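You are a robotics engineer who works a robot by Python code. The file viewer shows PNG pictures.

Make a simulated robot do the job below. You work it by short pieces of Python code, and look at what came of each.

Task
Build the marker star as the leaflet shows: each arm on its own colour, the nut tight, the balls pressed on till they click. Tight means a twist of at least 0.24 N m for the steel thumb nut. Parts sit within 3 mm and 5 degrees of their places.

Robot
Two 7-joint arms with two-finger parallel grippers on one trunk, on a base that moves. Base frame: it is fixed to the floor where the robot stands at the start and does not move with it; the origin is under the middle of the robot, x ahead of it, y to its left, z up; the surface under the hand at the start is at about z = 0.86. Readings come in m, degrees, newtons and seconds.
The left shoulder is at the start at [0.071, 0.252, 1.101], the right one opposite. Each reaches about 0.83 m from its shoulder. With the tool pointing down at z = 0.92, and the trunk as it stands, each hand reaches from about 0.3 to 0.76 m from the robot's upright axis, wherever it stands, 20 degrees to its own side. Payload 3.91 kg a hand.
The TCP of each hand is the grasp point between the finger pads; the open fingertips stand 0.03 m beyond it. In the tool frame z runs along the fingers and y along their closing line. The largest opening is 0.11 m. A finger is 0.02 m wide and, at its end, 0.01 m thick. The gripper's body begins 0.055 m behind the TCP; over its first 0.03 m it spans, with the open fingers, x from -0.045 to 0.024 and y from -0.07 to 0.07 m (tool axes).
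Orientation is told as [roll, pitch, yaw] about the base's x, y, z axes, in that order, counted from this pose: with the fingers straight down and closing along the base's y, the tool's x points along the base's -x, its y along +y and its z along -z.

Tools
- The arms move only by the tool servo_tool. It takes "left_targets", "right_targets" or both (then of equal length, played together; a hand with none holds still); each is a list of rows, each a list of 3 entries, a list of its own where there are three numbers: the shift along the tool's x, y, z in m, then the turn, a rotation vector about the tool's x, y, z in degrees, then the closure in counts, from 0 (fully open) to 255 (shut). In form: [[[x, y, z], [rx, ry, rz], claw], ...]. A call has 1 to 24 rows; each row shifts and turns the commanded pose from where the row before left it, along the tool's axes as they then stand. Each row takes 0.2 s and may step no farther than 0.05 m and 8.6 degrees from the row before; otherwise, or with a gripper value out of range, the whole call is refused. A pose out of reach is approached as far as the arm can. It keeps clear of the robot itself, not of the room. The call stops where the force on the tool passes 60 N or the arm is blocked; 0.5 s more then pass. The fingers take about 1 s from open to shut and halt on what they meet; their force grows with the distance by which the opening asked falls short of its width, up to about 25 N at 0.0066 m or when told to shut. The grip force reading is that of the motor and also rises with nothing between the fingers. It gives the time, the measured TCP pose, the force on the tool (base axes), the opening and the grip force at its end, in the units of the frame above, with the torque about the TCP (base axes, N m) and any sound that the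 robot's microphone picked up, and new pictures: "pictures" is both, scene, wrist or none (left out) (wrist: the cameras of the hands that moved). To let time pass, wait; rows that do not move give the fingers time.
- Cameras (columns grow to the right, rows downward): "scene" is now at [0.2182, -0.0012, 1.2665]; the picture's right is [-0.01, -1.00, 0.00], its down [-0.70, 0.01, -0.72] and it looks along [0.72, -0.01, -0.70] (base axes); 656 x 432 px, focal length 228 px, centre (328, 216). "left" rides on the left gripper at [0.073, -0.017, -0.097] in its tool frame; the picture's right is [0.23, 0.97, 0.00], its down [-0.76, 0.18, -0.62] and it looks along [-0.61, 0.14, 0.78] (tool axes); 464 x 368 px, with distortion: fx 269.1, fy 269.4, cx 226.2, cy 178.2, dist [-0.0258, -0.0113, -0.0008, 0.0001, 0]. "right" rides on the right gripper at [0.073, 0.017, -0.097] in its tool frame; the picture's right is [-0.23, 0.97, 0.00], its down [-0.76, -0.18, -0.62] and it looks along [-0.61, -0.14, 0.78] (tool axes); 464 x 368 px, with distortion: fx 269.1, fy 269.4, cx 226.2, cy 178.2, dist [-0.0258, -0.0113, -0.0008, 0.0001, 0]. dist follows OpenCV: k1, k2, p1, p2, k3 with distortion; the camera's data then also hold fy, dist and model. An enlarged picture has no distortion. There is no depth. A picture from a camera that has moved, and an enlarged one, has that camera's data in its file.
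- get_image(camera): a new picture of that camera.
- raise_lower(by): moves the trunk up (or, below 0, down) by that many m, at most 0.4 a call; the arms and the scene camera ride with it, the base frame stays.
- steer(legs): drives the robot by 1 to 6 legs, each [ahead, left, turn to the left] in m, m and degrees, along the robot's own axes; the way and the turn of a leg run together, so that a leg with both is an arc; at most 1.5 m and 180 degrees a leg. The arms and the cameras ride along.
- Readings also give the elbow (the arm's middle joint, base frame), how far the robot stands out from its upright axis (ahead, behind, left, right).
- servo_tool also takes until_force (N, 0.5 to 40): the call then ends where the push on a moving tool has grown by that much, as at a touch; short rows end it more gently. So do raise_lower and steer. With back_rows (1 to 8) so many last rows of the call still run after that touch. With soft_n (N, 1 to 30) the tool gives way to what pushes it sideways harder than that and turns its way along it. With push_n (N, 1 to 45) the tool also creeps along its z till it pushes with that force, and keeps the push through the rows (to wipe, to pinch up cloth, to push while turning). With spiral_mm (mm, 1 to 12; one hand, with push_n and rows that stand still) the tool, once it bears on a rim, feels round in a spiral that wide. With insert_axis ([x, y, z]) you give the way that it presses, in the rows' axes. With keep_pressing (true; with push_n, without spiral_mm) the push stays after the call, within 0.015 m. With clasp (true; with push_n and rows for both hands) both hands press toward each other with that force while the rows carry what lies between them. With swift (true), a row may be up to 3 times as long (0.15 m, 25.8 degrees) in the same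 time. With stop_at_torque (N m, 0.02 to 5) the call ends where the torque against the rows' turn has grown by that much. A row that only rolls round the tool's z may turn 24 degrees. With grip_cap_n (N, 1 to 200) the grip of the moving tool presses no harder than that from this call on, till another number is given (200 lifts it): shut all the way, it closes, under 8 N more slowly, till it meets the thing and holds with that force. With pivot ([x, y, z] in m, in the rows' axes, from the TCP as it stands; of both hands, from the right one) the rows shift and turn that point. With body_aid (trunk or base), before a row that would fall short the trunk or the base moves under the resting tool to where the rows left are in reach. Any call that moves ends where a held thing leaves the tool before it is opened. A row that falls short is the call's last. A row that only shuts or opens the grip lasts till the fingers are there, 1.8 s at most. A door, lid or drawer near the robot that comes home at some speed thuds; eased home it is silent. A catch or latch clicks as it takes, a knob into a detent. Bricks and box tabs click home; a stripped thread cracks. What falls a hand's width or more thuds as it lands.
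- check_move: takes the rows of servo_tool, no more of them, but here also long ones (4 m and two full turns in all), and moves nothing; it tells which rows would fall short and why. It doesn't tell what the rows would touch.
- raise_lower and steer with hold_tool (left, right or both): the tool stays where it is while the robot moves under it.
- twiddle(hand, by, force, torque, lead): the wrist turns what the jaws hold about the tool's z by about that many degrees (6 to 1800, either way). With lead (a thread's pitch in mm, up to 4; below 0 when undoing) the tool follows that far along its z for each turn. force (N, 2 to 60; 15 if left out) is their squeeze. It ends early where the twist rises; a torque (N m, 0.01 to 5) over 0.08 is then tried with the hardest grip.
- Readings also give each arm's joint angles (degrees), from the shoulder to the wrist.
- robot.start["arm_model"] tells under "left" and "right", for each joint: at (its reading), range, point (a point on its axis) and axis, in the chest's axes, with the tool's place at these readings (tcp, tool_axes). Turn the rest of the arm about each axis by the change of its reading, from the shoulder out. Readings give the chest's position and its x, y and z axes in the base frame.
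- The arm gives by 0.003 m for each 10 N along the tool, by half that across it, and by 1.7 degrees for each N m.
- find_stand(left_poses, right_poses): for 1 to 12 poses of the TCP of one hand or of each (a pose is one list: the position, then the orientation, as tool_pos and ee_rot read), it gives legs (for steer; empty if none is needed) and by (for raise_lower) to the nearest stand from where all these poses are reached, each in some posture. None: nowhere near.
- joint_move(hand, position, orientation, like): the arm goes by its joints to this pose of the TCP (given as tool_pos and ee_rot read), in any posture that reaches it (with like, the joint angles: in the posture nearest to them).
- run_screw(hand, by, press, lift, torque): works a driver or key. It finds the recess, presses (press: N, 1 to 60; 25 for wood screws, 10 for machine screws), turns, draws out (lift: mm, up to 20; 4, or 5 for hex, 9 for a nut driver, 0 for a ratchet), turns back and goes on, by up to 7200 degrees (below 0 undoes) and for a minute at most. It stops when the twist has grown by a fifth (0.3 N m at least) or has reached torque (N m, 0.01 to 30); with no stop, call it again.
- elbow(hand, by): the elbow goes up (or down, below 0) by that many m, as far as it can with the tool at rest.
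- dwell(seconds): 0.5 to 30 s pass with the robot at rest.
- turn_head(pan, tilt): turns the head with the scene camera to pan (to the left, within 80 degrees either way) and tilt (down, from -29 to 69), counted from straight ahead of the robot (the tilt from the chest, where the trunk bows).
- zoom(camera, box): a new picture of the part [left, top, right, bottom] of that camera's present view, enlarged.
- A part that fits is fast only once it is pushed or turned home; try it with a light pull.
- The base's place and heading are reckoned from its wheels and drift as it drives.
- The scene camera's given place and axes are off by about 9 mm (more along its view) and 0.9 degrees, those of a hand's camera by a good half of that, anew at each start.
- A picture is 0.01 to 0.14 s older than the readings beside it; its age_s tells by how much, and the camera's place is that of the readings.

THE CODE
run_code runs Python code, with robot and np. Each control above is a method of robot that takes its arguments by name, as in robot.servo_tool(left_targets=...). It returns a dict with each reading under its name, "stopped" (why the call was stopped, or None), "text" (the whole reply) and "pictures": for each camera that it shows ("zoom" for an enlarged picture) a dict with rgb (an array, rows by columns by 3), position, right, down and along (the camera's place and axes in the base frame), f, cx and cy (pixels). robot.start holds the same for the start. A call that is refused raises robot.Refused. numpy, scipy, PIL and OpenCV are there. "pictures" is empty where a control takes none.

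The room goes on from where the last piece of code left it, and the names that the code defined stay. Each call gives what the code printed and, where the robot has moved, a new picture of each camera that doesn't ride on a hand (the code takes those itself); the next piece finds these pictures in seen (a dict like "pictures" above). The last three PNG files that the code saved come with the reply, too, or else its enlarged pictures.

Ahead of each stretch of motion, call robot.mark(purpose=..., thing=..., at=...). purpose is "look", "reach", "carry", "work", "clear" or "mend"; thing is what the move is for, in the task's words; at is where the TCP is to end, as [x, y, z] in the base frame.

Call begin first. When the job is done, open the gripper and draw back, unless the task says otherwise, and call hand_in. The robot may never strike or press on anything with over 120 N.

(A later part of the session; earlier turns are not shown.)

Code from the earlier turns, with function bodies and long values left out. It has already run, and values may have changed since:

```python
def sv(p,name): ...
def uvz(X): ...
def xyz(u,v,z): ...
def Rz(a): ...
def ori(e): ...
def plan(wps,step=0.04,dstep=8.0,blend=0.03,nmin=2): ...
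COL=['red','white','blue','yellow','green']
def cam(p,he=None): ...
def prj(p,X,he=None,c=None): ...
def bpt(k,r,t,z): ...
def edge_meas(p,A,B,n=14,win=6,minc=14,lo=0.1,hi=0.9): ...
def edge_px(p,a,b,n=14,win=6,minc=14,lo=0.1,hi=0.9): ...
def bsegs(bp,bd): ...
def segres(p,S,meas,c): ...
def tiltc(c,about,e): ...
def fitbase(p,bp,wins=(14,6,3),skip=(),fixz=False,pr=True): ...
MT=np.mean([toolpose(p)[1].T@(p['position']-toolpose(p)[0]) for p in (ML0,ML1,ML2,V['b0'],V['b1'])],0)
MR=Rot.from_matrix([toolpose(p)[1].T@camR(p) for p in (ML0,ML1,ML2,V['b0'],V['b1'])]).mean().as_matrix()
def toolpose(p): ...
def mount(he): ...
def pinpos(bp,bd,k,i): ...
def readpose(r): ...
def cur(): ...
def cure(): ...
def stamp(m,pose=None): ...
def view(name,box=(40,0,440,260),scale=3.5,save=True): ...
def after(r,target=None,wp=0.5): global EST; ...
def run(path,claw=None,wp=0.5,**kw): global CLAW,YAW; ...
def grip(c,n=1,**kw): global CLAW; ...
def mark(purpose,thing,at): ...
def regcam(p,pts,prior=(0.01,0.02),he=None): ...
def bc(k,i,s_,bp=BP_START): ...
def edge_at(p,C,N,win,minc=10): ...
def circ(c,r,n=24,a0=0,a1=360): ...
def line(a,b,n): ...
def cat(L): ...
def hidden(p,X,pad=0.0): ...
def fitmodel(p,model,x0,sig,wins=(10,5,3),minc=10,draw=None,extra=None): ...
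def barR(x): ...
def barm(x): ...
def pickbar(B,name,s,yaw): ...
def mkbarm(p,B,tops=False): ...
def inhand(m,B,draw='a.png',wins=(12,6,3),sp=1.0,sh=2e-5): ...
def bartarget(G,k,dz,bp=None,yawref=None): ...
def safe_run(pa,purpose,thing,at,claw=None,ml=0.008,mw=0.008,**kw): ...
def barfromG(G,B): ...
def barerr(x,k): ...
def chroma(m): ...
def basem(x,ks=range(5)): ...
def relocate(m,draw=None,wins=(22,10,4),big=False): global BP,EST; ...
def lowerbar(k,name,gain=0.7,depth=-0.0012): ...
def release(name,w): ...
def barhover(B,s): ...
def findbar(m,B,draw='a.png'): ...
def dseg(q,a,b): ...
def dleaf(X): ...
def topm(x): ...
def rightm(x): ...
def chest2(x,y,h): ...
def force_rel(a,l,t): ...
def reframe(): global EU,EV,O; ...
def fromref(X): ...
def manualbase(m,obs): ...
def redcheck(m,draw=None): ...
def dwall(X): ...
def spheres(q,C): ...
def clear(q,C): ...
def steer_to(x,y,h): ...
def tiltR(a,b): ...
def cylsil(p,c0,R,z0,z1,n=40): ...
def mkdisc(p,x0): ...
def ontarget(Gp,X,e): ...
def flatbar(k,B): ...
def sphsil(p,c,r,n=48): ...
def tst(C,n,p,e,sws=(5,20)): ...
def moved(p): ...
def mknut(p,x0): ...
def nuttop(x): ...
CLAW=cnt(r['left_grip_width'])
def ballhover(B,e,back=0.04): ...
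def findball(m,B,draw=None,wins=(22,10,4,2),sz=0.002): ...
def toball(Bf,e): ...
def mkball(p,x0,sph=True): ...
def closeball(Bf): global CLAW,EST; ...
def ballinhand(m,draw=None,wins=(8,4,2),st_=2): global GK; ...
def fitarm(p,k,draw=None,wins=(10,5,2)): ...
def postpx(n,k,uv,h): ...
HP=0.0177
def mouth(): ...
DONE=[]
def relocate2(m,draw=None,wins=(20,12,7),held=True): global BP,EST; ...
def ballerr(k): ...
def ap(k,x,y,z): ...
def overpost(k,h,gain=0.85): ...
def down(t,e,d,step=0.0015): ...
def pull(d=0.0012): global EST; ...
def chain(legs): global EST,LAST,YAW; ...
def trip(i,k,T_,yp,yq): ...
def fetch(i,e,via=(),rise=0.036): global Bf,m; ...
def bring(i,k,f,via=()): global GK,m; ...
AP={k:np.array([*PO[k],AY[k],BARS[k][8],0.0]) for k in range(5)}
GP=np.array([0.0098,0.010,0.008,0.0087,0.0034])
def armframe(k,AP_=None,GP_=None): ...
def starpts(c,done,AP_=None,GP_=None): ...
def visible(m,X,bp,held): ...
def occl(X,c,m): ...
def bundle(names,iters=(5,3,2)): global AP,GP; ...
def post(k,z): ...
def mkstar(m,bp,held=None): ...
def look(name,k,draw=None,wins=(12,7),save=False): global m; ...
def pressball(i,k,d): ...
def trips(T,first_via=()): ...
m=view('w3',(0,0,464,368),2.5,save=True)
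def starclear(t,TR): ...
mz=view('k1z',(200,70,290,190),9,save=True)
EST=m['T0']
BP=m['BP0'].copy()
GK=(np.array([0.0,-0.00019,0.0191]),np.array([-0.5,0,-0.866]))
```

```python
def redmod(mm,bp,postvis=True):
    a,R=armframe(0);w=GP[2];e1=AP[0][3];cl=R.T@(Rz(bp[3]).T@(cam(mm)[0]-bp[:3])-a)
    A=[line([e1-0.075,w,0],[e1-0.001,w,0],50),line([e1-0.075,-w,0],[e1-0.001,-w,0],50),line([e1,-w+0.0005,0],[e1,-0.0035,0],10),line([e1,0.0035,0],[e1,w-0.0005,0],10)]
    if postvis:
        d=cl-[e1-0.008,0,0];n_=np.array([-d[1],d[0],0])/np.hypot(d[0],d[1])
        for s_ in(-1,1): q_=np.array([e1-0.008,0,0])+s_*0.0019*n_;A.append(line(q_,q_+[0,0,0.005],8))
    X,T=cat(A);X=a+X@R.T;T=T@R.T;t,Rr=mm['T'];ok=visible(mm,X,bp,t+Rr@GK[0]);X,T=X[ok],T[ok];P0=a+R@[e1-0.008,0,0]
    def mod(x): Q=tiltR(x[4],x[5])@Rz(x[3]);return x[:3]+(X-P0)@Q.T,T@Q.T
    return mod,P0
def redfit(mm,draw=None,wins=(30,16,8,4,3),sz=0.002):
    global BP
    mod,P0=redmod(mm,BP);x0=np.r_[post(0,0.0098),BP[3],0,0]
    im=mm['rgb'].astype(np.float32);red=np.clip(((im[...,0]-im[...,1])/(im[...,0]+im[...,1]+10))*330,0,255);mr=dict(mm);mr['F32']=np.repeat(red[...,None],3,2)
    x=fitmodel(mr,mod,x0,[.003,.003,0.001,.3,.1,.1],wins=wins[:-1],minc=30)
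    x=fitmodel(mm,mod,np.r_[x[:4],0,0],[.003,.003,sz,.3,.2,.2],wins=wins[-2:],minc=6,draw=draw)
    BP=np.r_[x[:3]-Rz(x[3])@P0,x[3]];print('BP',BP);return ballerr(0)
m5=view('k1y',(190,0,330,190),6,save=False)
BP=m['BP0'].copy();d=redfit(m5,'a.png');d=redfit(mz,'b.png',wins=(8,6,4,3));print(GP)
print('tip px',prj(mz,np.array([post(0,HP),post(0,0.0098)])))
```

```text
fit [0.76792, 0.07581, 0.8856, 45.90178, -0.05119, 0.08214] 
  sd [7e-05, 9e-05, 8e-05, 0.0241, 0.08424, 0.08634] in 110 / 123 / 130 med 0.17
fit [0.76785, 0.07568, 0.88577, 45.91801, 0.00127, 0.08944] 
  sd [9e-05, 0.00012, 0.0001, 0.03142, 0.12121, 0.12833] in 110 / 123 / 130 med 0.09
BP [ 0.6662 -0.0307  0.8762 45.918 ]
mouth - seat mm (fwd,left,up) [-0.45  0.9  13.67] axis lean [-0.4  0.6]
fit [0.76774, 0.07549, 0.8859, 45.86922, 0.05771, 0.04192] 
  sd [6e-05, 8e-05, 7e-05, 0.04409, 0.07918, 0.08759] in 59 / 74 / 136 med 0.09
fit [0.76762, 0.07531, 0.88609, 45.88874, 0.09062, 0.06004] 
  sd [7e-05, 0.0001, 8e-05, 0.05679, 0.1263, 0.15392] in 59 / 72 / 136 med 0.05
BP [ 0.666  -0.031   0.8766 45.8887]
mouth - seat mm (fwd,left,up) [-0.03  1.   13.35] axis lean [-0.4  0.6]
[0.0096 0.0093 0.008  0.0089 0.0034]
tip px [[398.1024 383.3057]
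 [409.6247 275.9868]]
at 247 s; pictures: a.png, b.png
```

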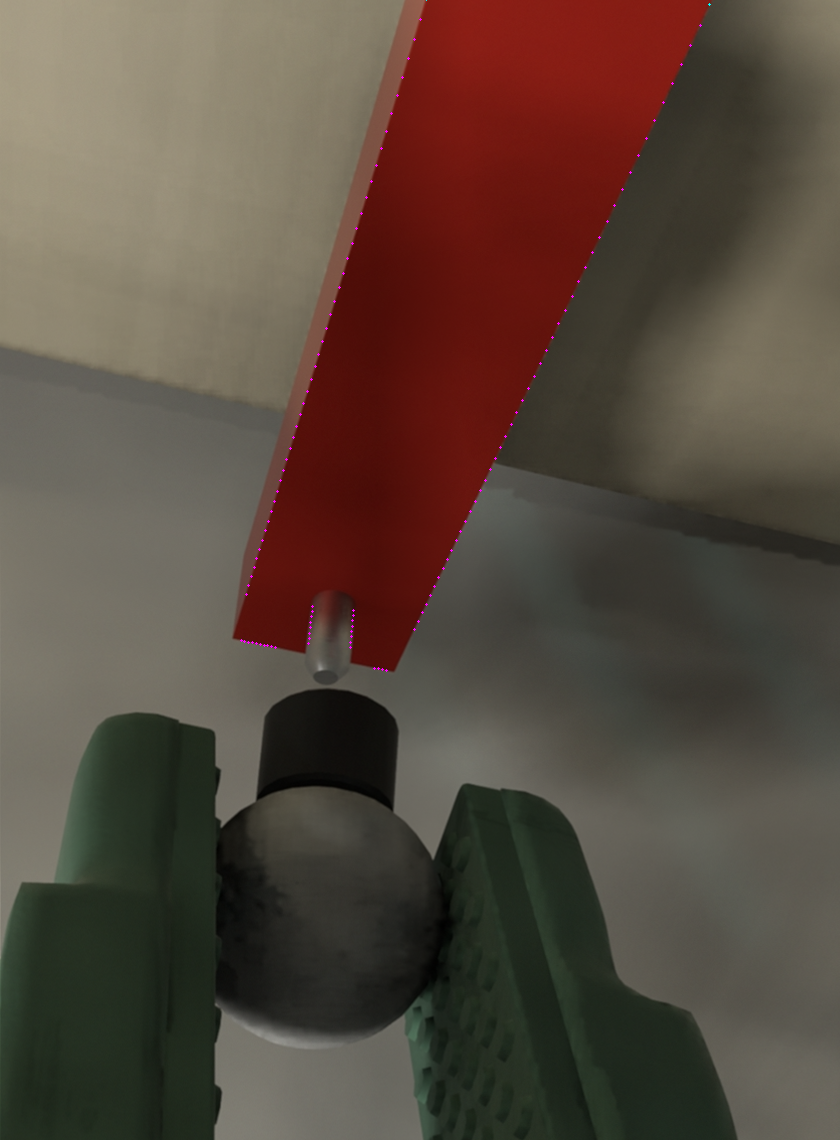

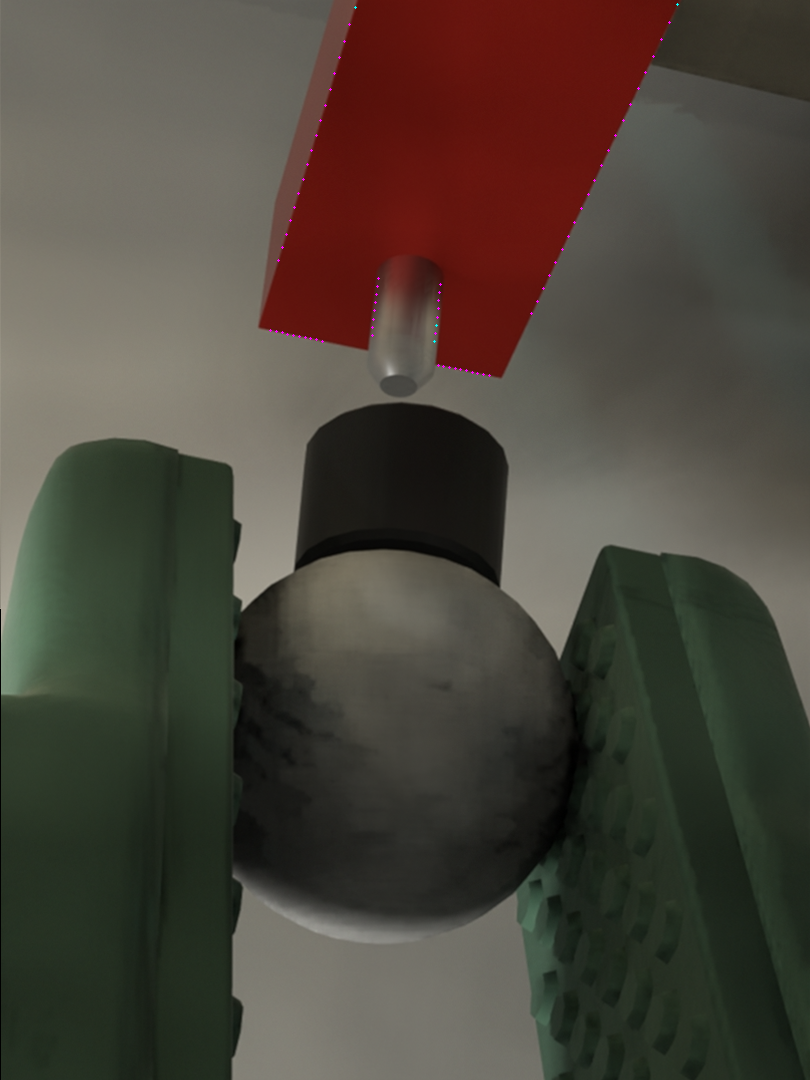

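```python
def redlook(name,draw=None,postvis=True):
    global mz
    mz=view(name,(200,40,300,190),8,save=False);return redfit(mz,draw,wins=(30,16,8,4,3))
t,e1=overpost(0,0.0102,0.8);run(plan([(t,e1)],step=0.003,blend=0.0005),wp=0.8);d=redlook('k1f','a.png')
if np.hypot(d[0],d[1])<0.001 and abs(BP[2]-0.8765)<0.002:
    t,e1=overpost(0,0.009,0.65);mark("work","ball",t-[0,0,0.009])
    r=run(np.vstack([plan([(t,e1)],step=0.002,blend=0.0001,nmin=1),down(t,e1,0.0115)]),until_force=5)
    d=redlook('k1g','b.png');ballinhand(mz,wins=(6,3));ballerr(0)
else: print('still off')
```

```text
t 247.4 stop None pos [0.7614, 0.0681, 0.933] uv [0.2324 0.472 ] rot [-0.3, -30.0, 45.2] F [0.0, -0.1, -1.2] T [0.02, -0.01, 0.03] w 0.0202 gf 25.1
   q [-9.2, 123.0, -52.6, 94.7, 91.2, -25.9, 123.6] elbow uv [0.107 0.282 1.361] {"left joints allow a turn about the tool's z of": [290.0, -50.0]}
   read-target mm [ 0.5 -0.5  1.2] deg [-0.09 -0.05  0.01]
   EST [0.7603 0.0684 0.9321] [45.11 29.98 -0.11] clear ((0.129, 'fore'), (0.023, 'body')) sw 83 chest z 1.2279
fit [0.76787, 0.07631, 0.8854, 45.95618, -0.00788, -0.0003] 
  sd [6e-05, 9e-05, 7e-05, 0.02687, 0.0932, 0.09174] in 83 / 93 / 122 med 0.07
fit [0.76773, 0.07609, 0.88561, 45.95182, 0.04482, -0.12122] 
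  sd [0.0001, 0.00013, 0.0001, 0.03676, 0.16296, 0.15931] in 82 / 93 / 122 med 0.06
BP [ 0.6662 -0.0303  0.8761 45.9518]
mouth - seat mm (fwd,left,up) [-0.63 -0.44 10.91] axis lean [-0.4  0.6]
t 250.1 stop stopped in row 10 (left hand): the force on the tool changed by as much as was asked; the commanded pose now lies on the row's line, as far along as the tool got pos [0.7594, 0.0688, 0.9215] uv [0.2305 0.4711] rot [0.2, -30.2, 45.0] F [0.8, -0.3, 1.3] T [0.05, 0.04, -0.02] w 0.0202 gf 24.7
   q [-10.7, 121.6, -51.2, 93.9, 89.3, -26.5, 125.3] elbow uv [0.108 0.286 1.351] {"left joints allow a turn about the tool's z of": [290.0, -100.0], 'heard': 'snap', 'stopped in row 10 (left hand)': "the force on the tool changed by as much as was asked; the commanded pose now lies on the row's line, as far along as the tool got"}
   read-target mm [-0.5 -0.2  2.8] deg [0.37 0.05 0.01]
   EST [0.7599 0.0687 0.9215] [44.95 30.21  0.23] clear ((0.127, 'fore'), (0.023, 'body')) sw 82 chest z 1.2279
fit [0.76773, 0.07666, 0.88485, 45.99559, -0.06321, 0.05529] 
  sd [8e-05, 0.0001, 6e-05, 0.02412, 0.08977, 0.09064] in 84 / 84 / 103 med 0.06
fit [0.76757, 0.07642, 0.88506, 45.97241, 0.05172, -0.0471] 
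  sd [0.00012, 0.00016, 0.0001, 0.03068, 0.15911, 0.16312] in 84 / 84 / 103 med 0.08
BP [ 0.6661 -0.03    0.8755 45.9724]
mouth - seat mm (fwd,left,up) [-0.69 -0.09  0.91] axis lean [-0.6  0.3]
fit [0.76702, 0.07591, 0.90489, 0.2028, -0.58052, 0.00598, 0.01895] 
  sd [4e-05, 7e-05, 4e-05, 0.14561, 0.08956, 1e-05, 1e-05] in 75 / 79 / 116 med 0.29
ball in tool [-0.401  -0.0455 19.5011] axis: fwd tilt 29.7 side 0.5
mouth - seat mm (fwd,left,up) [-0.57 -0.06  0.82] axis lean [-0.6  0.3]
at 250 s; pictures: scene, a.png, b.png
```

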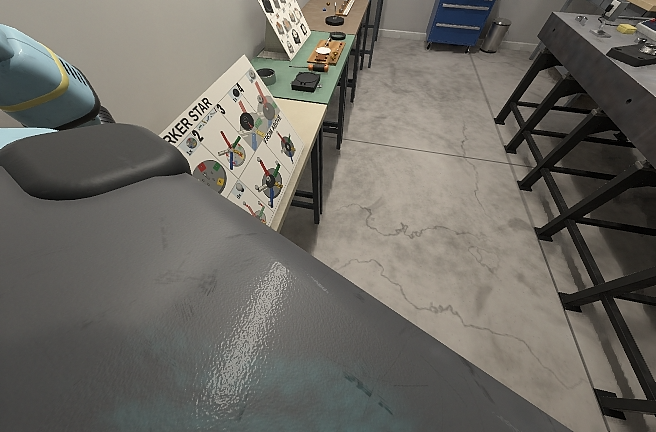

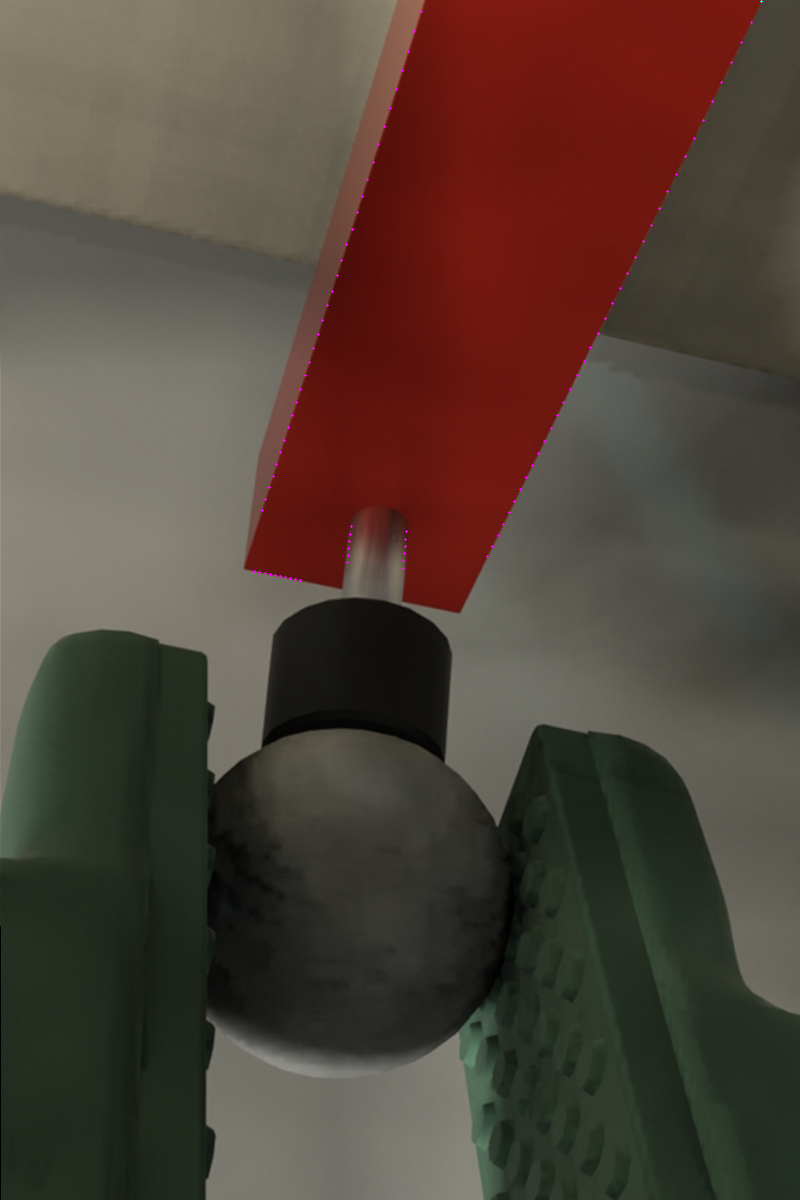

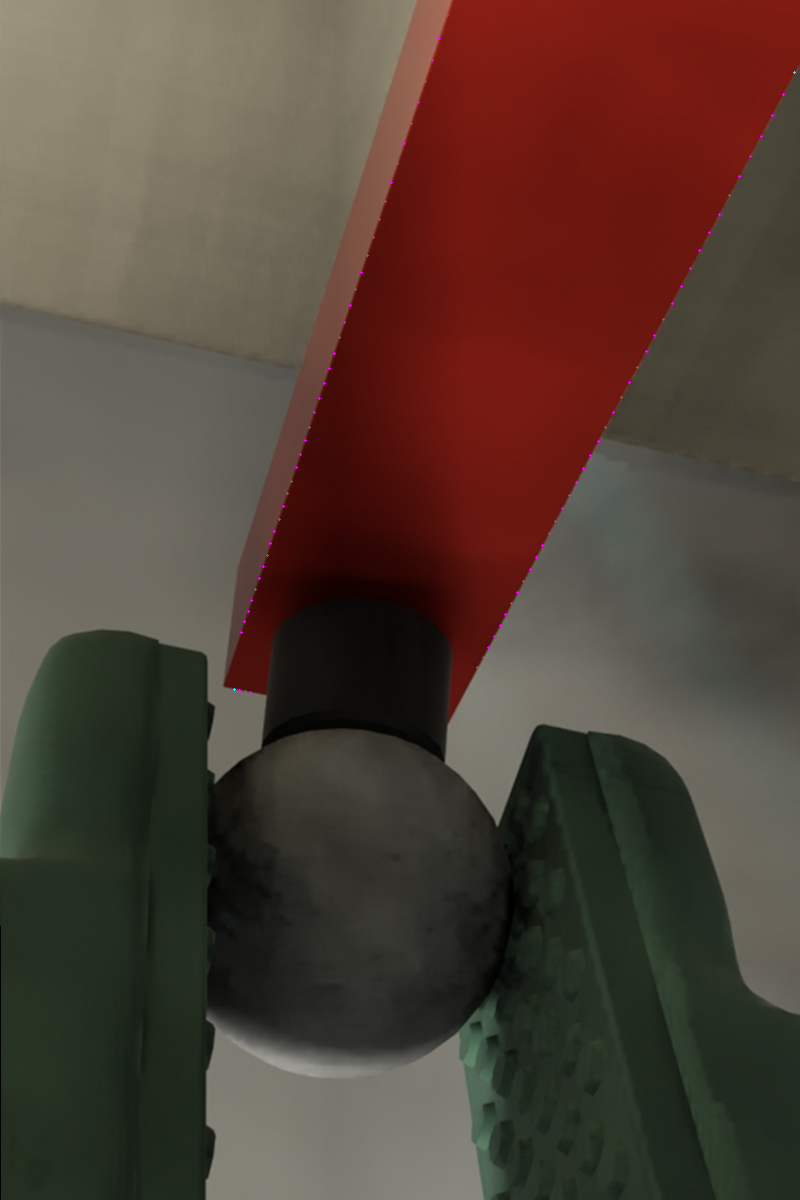

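```python
r=pull(0.0016)
print(r['left_mean force'])
d=redlook('k1h','b.png')
if r['left_mean force'][2]<-1.2 and d[2]<0.0015:
    release("ball",0.0315); DONE.append(0)
print(DONE)
```

```text
t 251.1 stop None pos [0.7594, 0.069, 0.9216] uv [0.2303 0.4712] rot [0.1, -29.9, 45.1] F [1.2, -0.4, -2.1] T [0.06, 0.06, 0.0] w 0.0202 gf 24.7
   q [-10.3, 121.6, -51.5, 93.9, 89.7, -26.3, 124.8] elbow uv [0.103 0.283 1.353] {'left_mean force': [1.0, -0.05, -2.0], 'right_mean force': [0.1, 0.03, 0.07], "left joints allow a turn about the tool's z of": [290.0, -100.0]}
   read-target mm [-0.6 -0.1 -1.7] deg [-0.33  0.12  0.01]
   EST [0.7597 0.0687 0.9226] [44.98 30.11  0.18] clear ((0.128, 'fore'), (0.022, 'body')) sw 82 chest z 1.2279
[1.0, -0.05, -2.0]
fit [0.76765, 0.07674, 0.88585, 46.05928, -0.00539, 0.00908] 
  sd [7e-05, 0.0001, 6e-05, 0.02377, 0.08913, 0.09012] in 86 / 86 / 104 med 0.06
fit [0.76744, 0.07642, 0.88612, 46.01422, 0.17787, -0.16516] 
  sd [0.00012, 0.00016, 0.0001, 0.03056, 0.15923, 0.16331] in 85 / 85 / 104 med 0.09
BP [ 0.666  -0.0301  0.8766 46.0142]
mouth - seat mm (fwd,left,up) [-0.68 -0.08  0.84] axis lean [-0.5  0.3]
t 251.7 stop None pos [0.7597, 0.0683, 0.9231] uv [0.231  0.4709] rot [0.1, -29.9, 45.1] F [-0.5, -0.2, 0.8] T [-0.01, 0.02, -0.01] w 0.0316 gf 0.0
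   q [-10.1, 121.6, -51.6, 93.9, 90.0, -26.3, 124.5] elbow uv [0.106 0.283 1.356] {'left_mean force': [0.01, -0.13, -0.65], 'right_mean force': [0.28, -0.43, -0.29], "left joints allow a turn about the tool's z of": [290.0, -100.0]}
   read-target mm [ 0.2 -0.7  0.3] deg [-0.26  0.08  0.04]
   EST [0.7597 0.0684 0.9227] [45.03 30.02  0.12] clear ((0.128, 'fore'), (0.022, 'body')) sw 82 chest z 1.2279
[3, 2, 1, 4, 0]
at 252 s; pictures: scene, b.png
```

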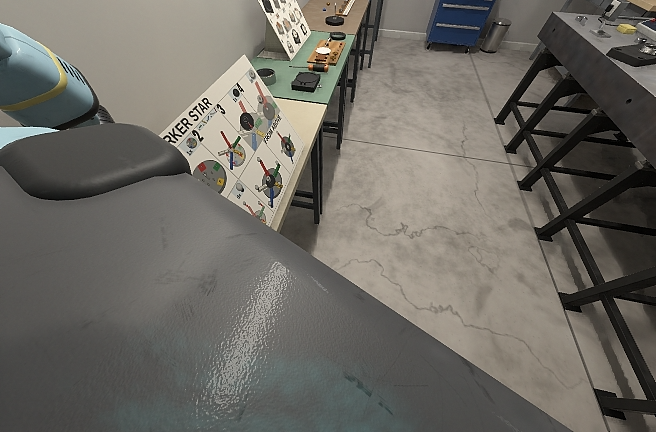

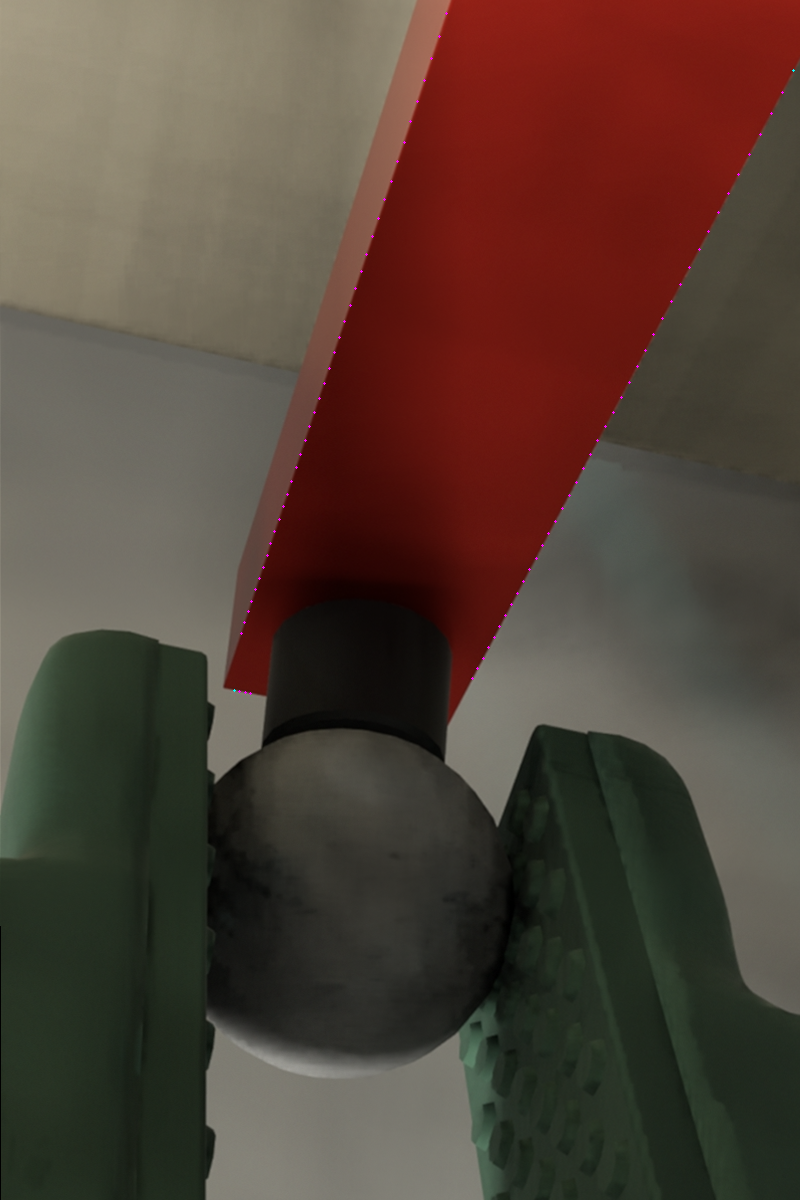

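```python
def pix(P,t,R):
    Rc=R@MR;c=t+R@MT;d=(np.array(P)-c)@Rc;return np.round(np.c_[226+269*d[:,0]/d[:,2],178+269*d[:,1]/d[:,2]]).astype(int).tolist()
p,R=EST;PB=[post(k,0.029) for k in range(5)]
for (u,v,z,ee) in [(0.2,0.32,1.09,(20,0,0)),(0.19,0.32,1.09,(10,-5,0)),(0.18,0.33,1.08,(0,-5,0)),(0.17,0.34,1.08,(-20,0,0)),(0.2,0.32,1.08,(30,-8,0))]:
    print(u,v,z,ee,pix(PB,xyz(u,v,z),ori(ee)));chain([[(p+[0,0,0.036]-0.012*R[:,2],cure()),(xyz(u,v,z),ee)]])
```

```text
0.2 0.32 1.09 (20, 0, 0) [[227, 187], [298, 93], [254, -80], [112, 15], [112, 136]]
q [ 38. 138. -58. 114. 128. -55.  65.] sw 49 q6max -26 q2max 138 leaf (0.059, 'cam') wall (0.026, 'body') err 0.0
0.19 0.32 1.09 (10, -5, 0) [[239, 203], [289, 98], [214, -49], [103, 59], [121, 170]]
q [ 42. 136. -60. 112. 130. -61.  52.] sw 46 q6max -26 q2max 136 leaf (0.069, 'cam') wall (0.026, 'body') err 0.0
0.18 0.33 1.08 (0, -5, 0) [[251, 202], [282, 85], [174, -52], [88, 80], [127, 186]]
q [ 43. 136. -63. 112. 128. -60.  42.] sw 46 q6max -26 q2max 136 leaf (0.077, 'cam') wall (0.026, 'body') err 0.0
0.17 0.34 1.08 (-20, 0, 0) [[283, 175], [274, 49], [119, -44], [97, 110], [164, 191]]
q [ 47. 138. -66. 115. 123. -56.  24.] sw 45 q6max -23 q2max 138 leaf (0.087, 'body') wall (0.026, 'body') err 0.0
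0.2 0.32 1.08 (30, -8, 0) [[202, 216], [284, 130], [265, -30], [114, 24], [88, 145]]
q [ 40. 134. -61. 109. 134. -59.  68.] sw 47 q6max -26 q2max 134 leaf (0.069, 'cam') wall (0.026, 'body') err 0.0
at 252 s; pictures: none, as the robot has not moved
```

```python
for (u,v,z,ee) in [(0.2,0.30,1.13,(15,-8,0)),(0.2,0.29,1.12,(10,-6,0)),(0.2,0.31,1.12,(30,-10,0)),(0.19,0.30,1.12,(0,-5,0)),(0.21,0.30,1.13,(35,-8,0))]:
    print(u,v,z,ee,pix(PB,xyz(u,v,z),ori(ee)));chain([[(p+[0,0,0.036]-0.012*R[:,2],cure()),(xyz(u,v,z),ee)]])
```

```text
0.2 0.3 1.13 (15, -8, 0) [[236, 205], [287, 115], [236, -7], [132, 69], [133, 167]]
q [ 42. 138. -54. 109. 135. -68.  57.] sw 43 q6max -26 q2max 138 leaf (0.072, 'cam') wall (0.026, 'body') err 0.0
0.2 0.29 1.12 (10, -6, 0) [[250, 206], [296, 113], [235, -7], [136, 81], [145, 177]]
q [ 41. 138. -53. 113. 133. -65.  56.] sw 44 q6max -26 q2max 138 leaf (0.061, 'cam') wall (0.026, 'body') err 0.0
0.2 0.31 1.12 (30, -10, 0) [[203, 211], [275, 132], [256, -2], [129, 42], [102, 146]]
q [ 42. 137. -57. 108. 138. -66.  68.] sw 44 q6max -26 q2max 137 leaf (0.078, 'cam') wall (0.026, 'body') err 0.0
0.19 0.3 1.12 (0, -5, 0) [[264, 196], [294, 94], [208, -17], [128, 90], [155, 181]]
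q [ 43. 139. -55. 113. 131. -65.  46.] sw 44 q6max -26 q2max 139 leaf (0.068, 'cam') wall (0.026, 'body') err 0.0
0.21 0.3 1.13 (35, -8, 0) [[200, 204], [277, 135], [272, 7], [145, 37], [109, 135]]
q [ 40. 138. -54. 109. 138. -65.  75.] sw 45 q6max -26 q2max 138 leaf (0.072, 'cam') wall (0.026, 'body') err 0.0
at 252 s; pictures: none, as the robot has not moved
```

```python
PE=xyz(0.215,0.30,1.13);ee=(38,-12,0);print(pix(PB,PE,ori(ee)))
pa=plan([(p+[0,0,0.036]-0.012*R[:,2],cure()),(PE,ee)],blend=0.018,step=0.03)
n=len(pa);cl=[int(round(CLAW*(1-np.clip((i-3)/(n-5),0,1)))) for i in range(n)];print(cl)
r=safe_run(pa,"clear","marker star",PE,claw=cl)
mf=view('final',(20,0,444,280),3.5,save=True)
```

```text
[[195, 217], [275, 150], [274, 27], [150, 49], [107, 143]]
[182, 182, 182, 182, 152, 121, 91, 61, 30, 0, 0]
sim rows 11 leaf (0.077, 'cam') wall (0.026, 'body') err 0.0 q [ 41. 136. -55. 106. 141. -67.  75.] sw 44
t 254.6 stop None pos [0.6256, -0.0394, 1.1307] uv [0.2139 0.2998] rot [-0.4, 12.3, 37.8] F [1.1, 0.3, -0.2] T [-0.02, 0.01, -0.04] w 0.1101 gf 0.1
   q [46.7, 133.7, -55.0, 105.8, 136.6, -69.9, 78.9] elbow uv [-0.075  0.314  1.417] {"left joints allow a turn about the tool's z of": [270.0, -110.0]}
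   read-target mm [-1.2  0.8 -0.2] deg [-0.47 -0.02 -0.11]
   EST [ 0.6259 -0.0396  1.1299] [ 37.9  -12.14  -0.2 ] clear ((0.11, 'cam'), (0.094, 'elb')) sw 38 chest z 1.2276
at 255 s; pictures: scene, v_final.png
```

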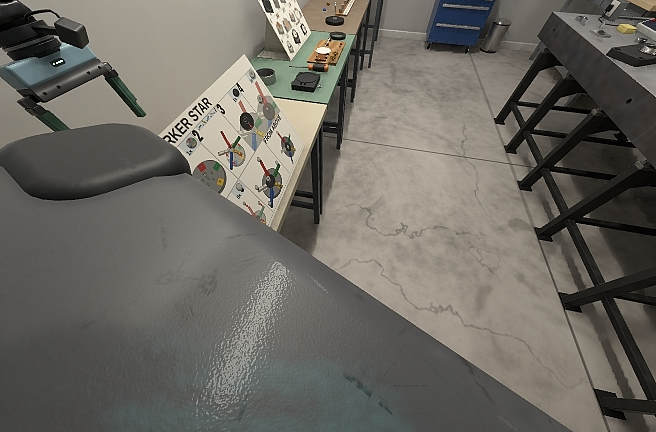

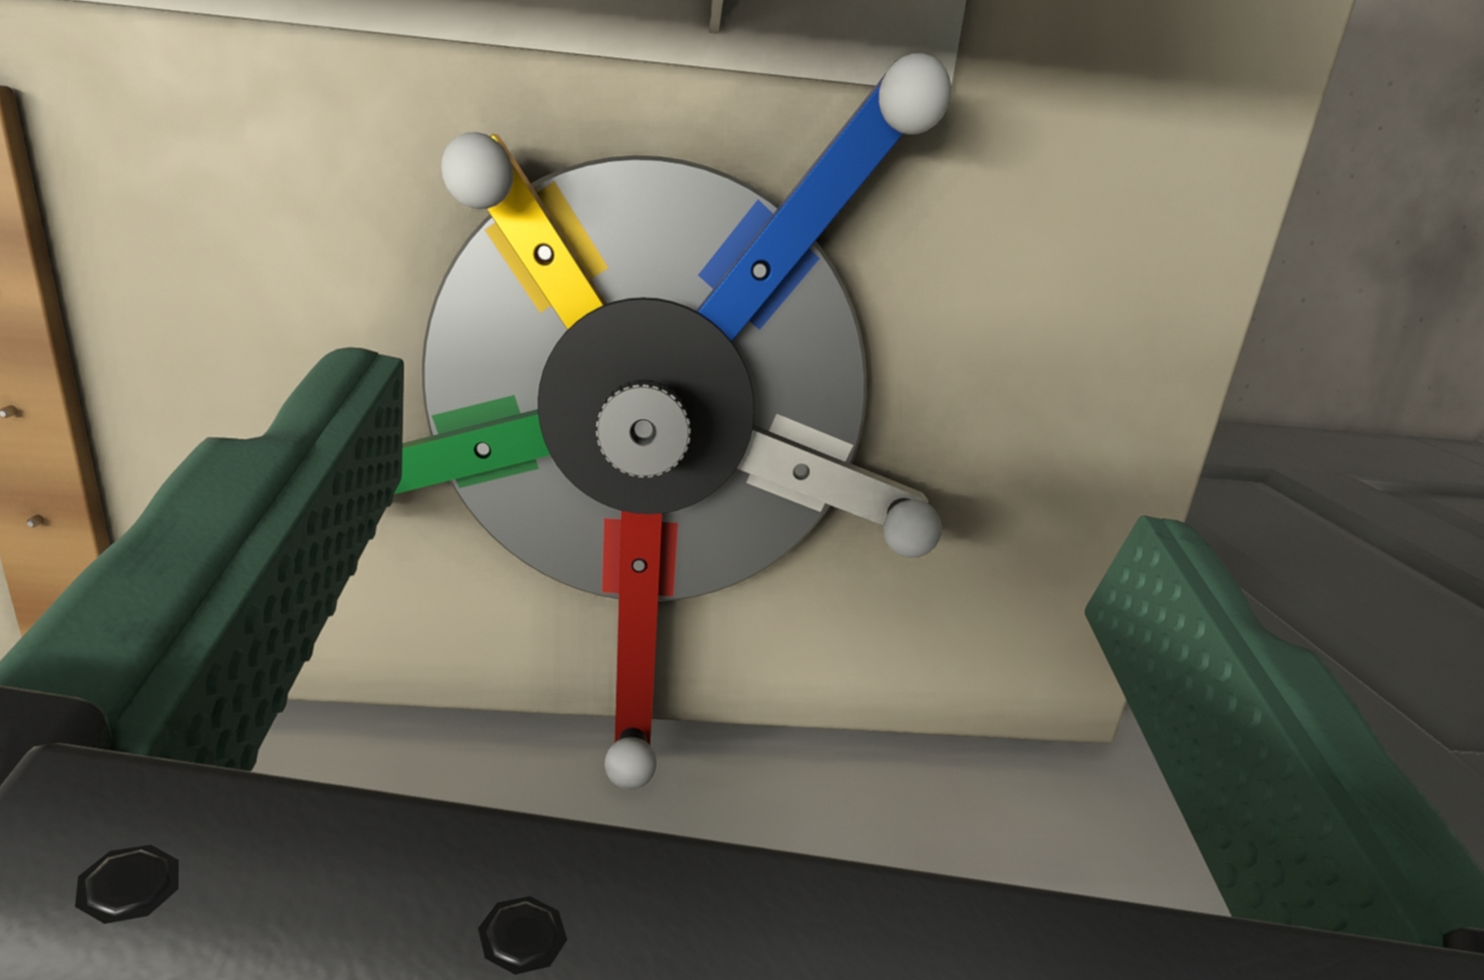

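```python
relocate2(mf,None,held=False);print('BP',BP,uvz(BP[:3]))
for k in (0,1,2,3):
    x=findball(mf,post(k,0.0293),wins=(6,3,2),sz=0.001);print(COL[k],'ball off mm',np.round((x-post(k,0.0293))*1000,1))
pr=robot.get_image(camera='right')['pictures']['right'];sv(pr,'r.png');print(uvz(np.array(pr['position'])),pr['along'])
```

```text
fit [0.66726, -0.0303, 0.87619, 45.92711, 0.03366, -0.03789] 
  sd [3e-05, 2e-05, 0.00011, 0.00911, 0.02795, 0.02807] in 368 / 570 / 596 med 0.3
fit [0.66727, -0.03031, 0.87607, 45.93425, 0.19352, -0.14546] 
  sd [2e-05, 2e-05, 0.00012, 0.01295, 0.07397, 0.07647] in 477 / 508 / 596 med 0.2
base change [ 0.61 -1.08 -0.64 -0.08]
BP [ 0.6666 -0.0312  0.8759 45.9343] [0.2368 0.3348 0.8759]
fit [0.76853, 0.07539, 0.90399] 
  sd [0.00034, 0.00033, 0.00069] in 59 / 60 / 72 med 0.12
red ball off mm [ 0.3  0.2 -1. ]
fit [0.61598, 0.06574, 0.90307] 
  sd [6e-05, 0.00035, 0.00074] in 52 / 58 / 72 med 0.41
white ball off mm [-0.1  0.9 -1.9]
fit [0.53385, -0.05423, 0.90312] 
  sd [0.00011, 6e-05, 0.00056] in 60 / 62 / 72 med 0.17
blue ball off mm [-0.6  0.  -1.8]
fit [0.65404, -0.12501, 0.90389] 
  sd [9e-05, 7e-05, 0.00055] in 59 / 62 / 72 med 0.13
yellow ball off mm [ 0.2 -0.2 -1.1]
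[ 0.0155 -0.4605  1.3718] [ 0.1015 -0.6149 -0.782 ]
at 255 s; pictures: r.png
```

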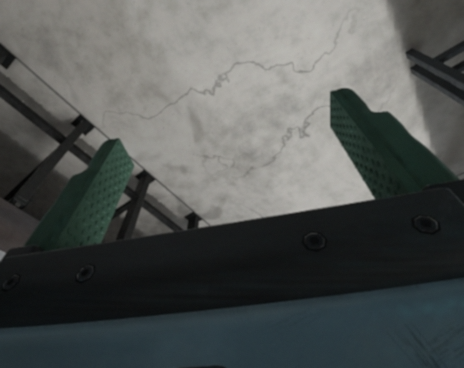

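Request:
hand_in()

```text
Handed in.
```

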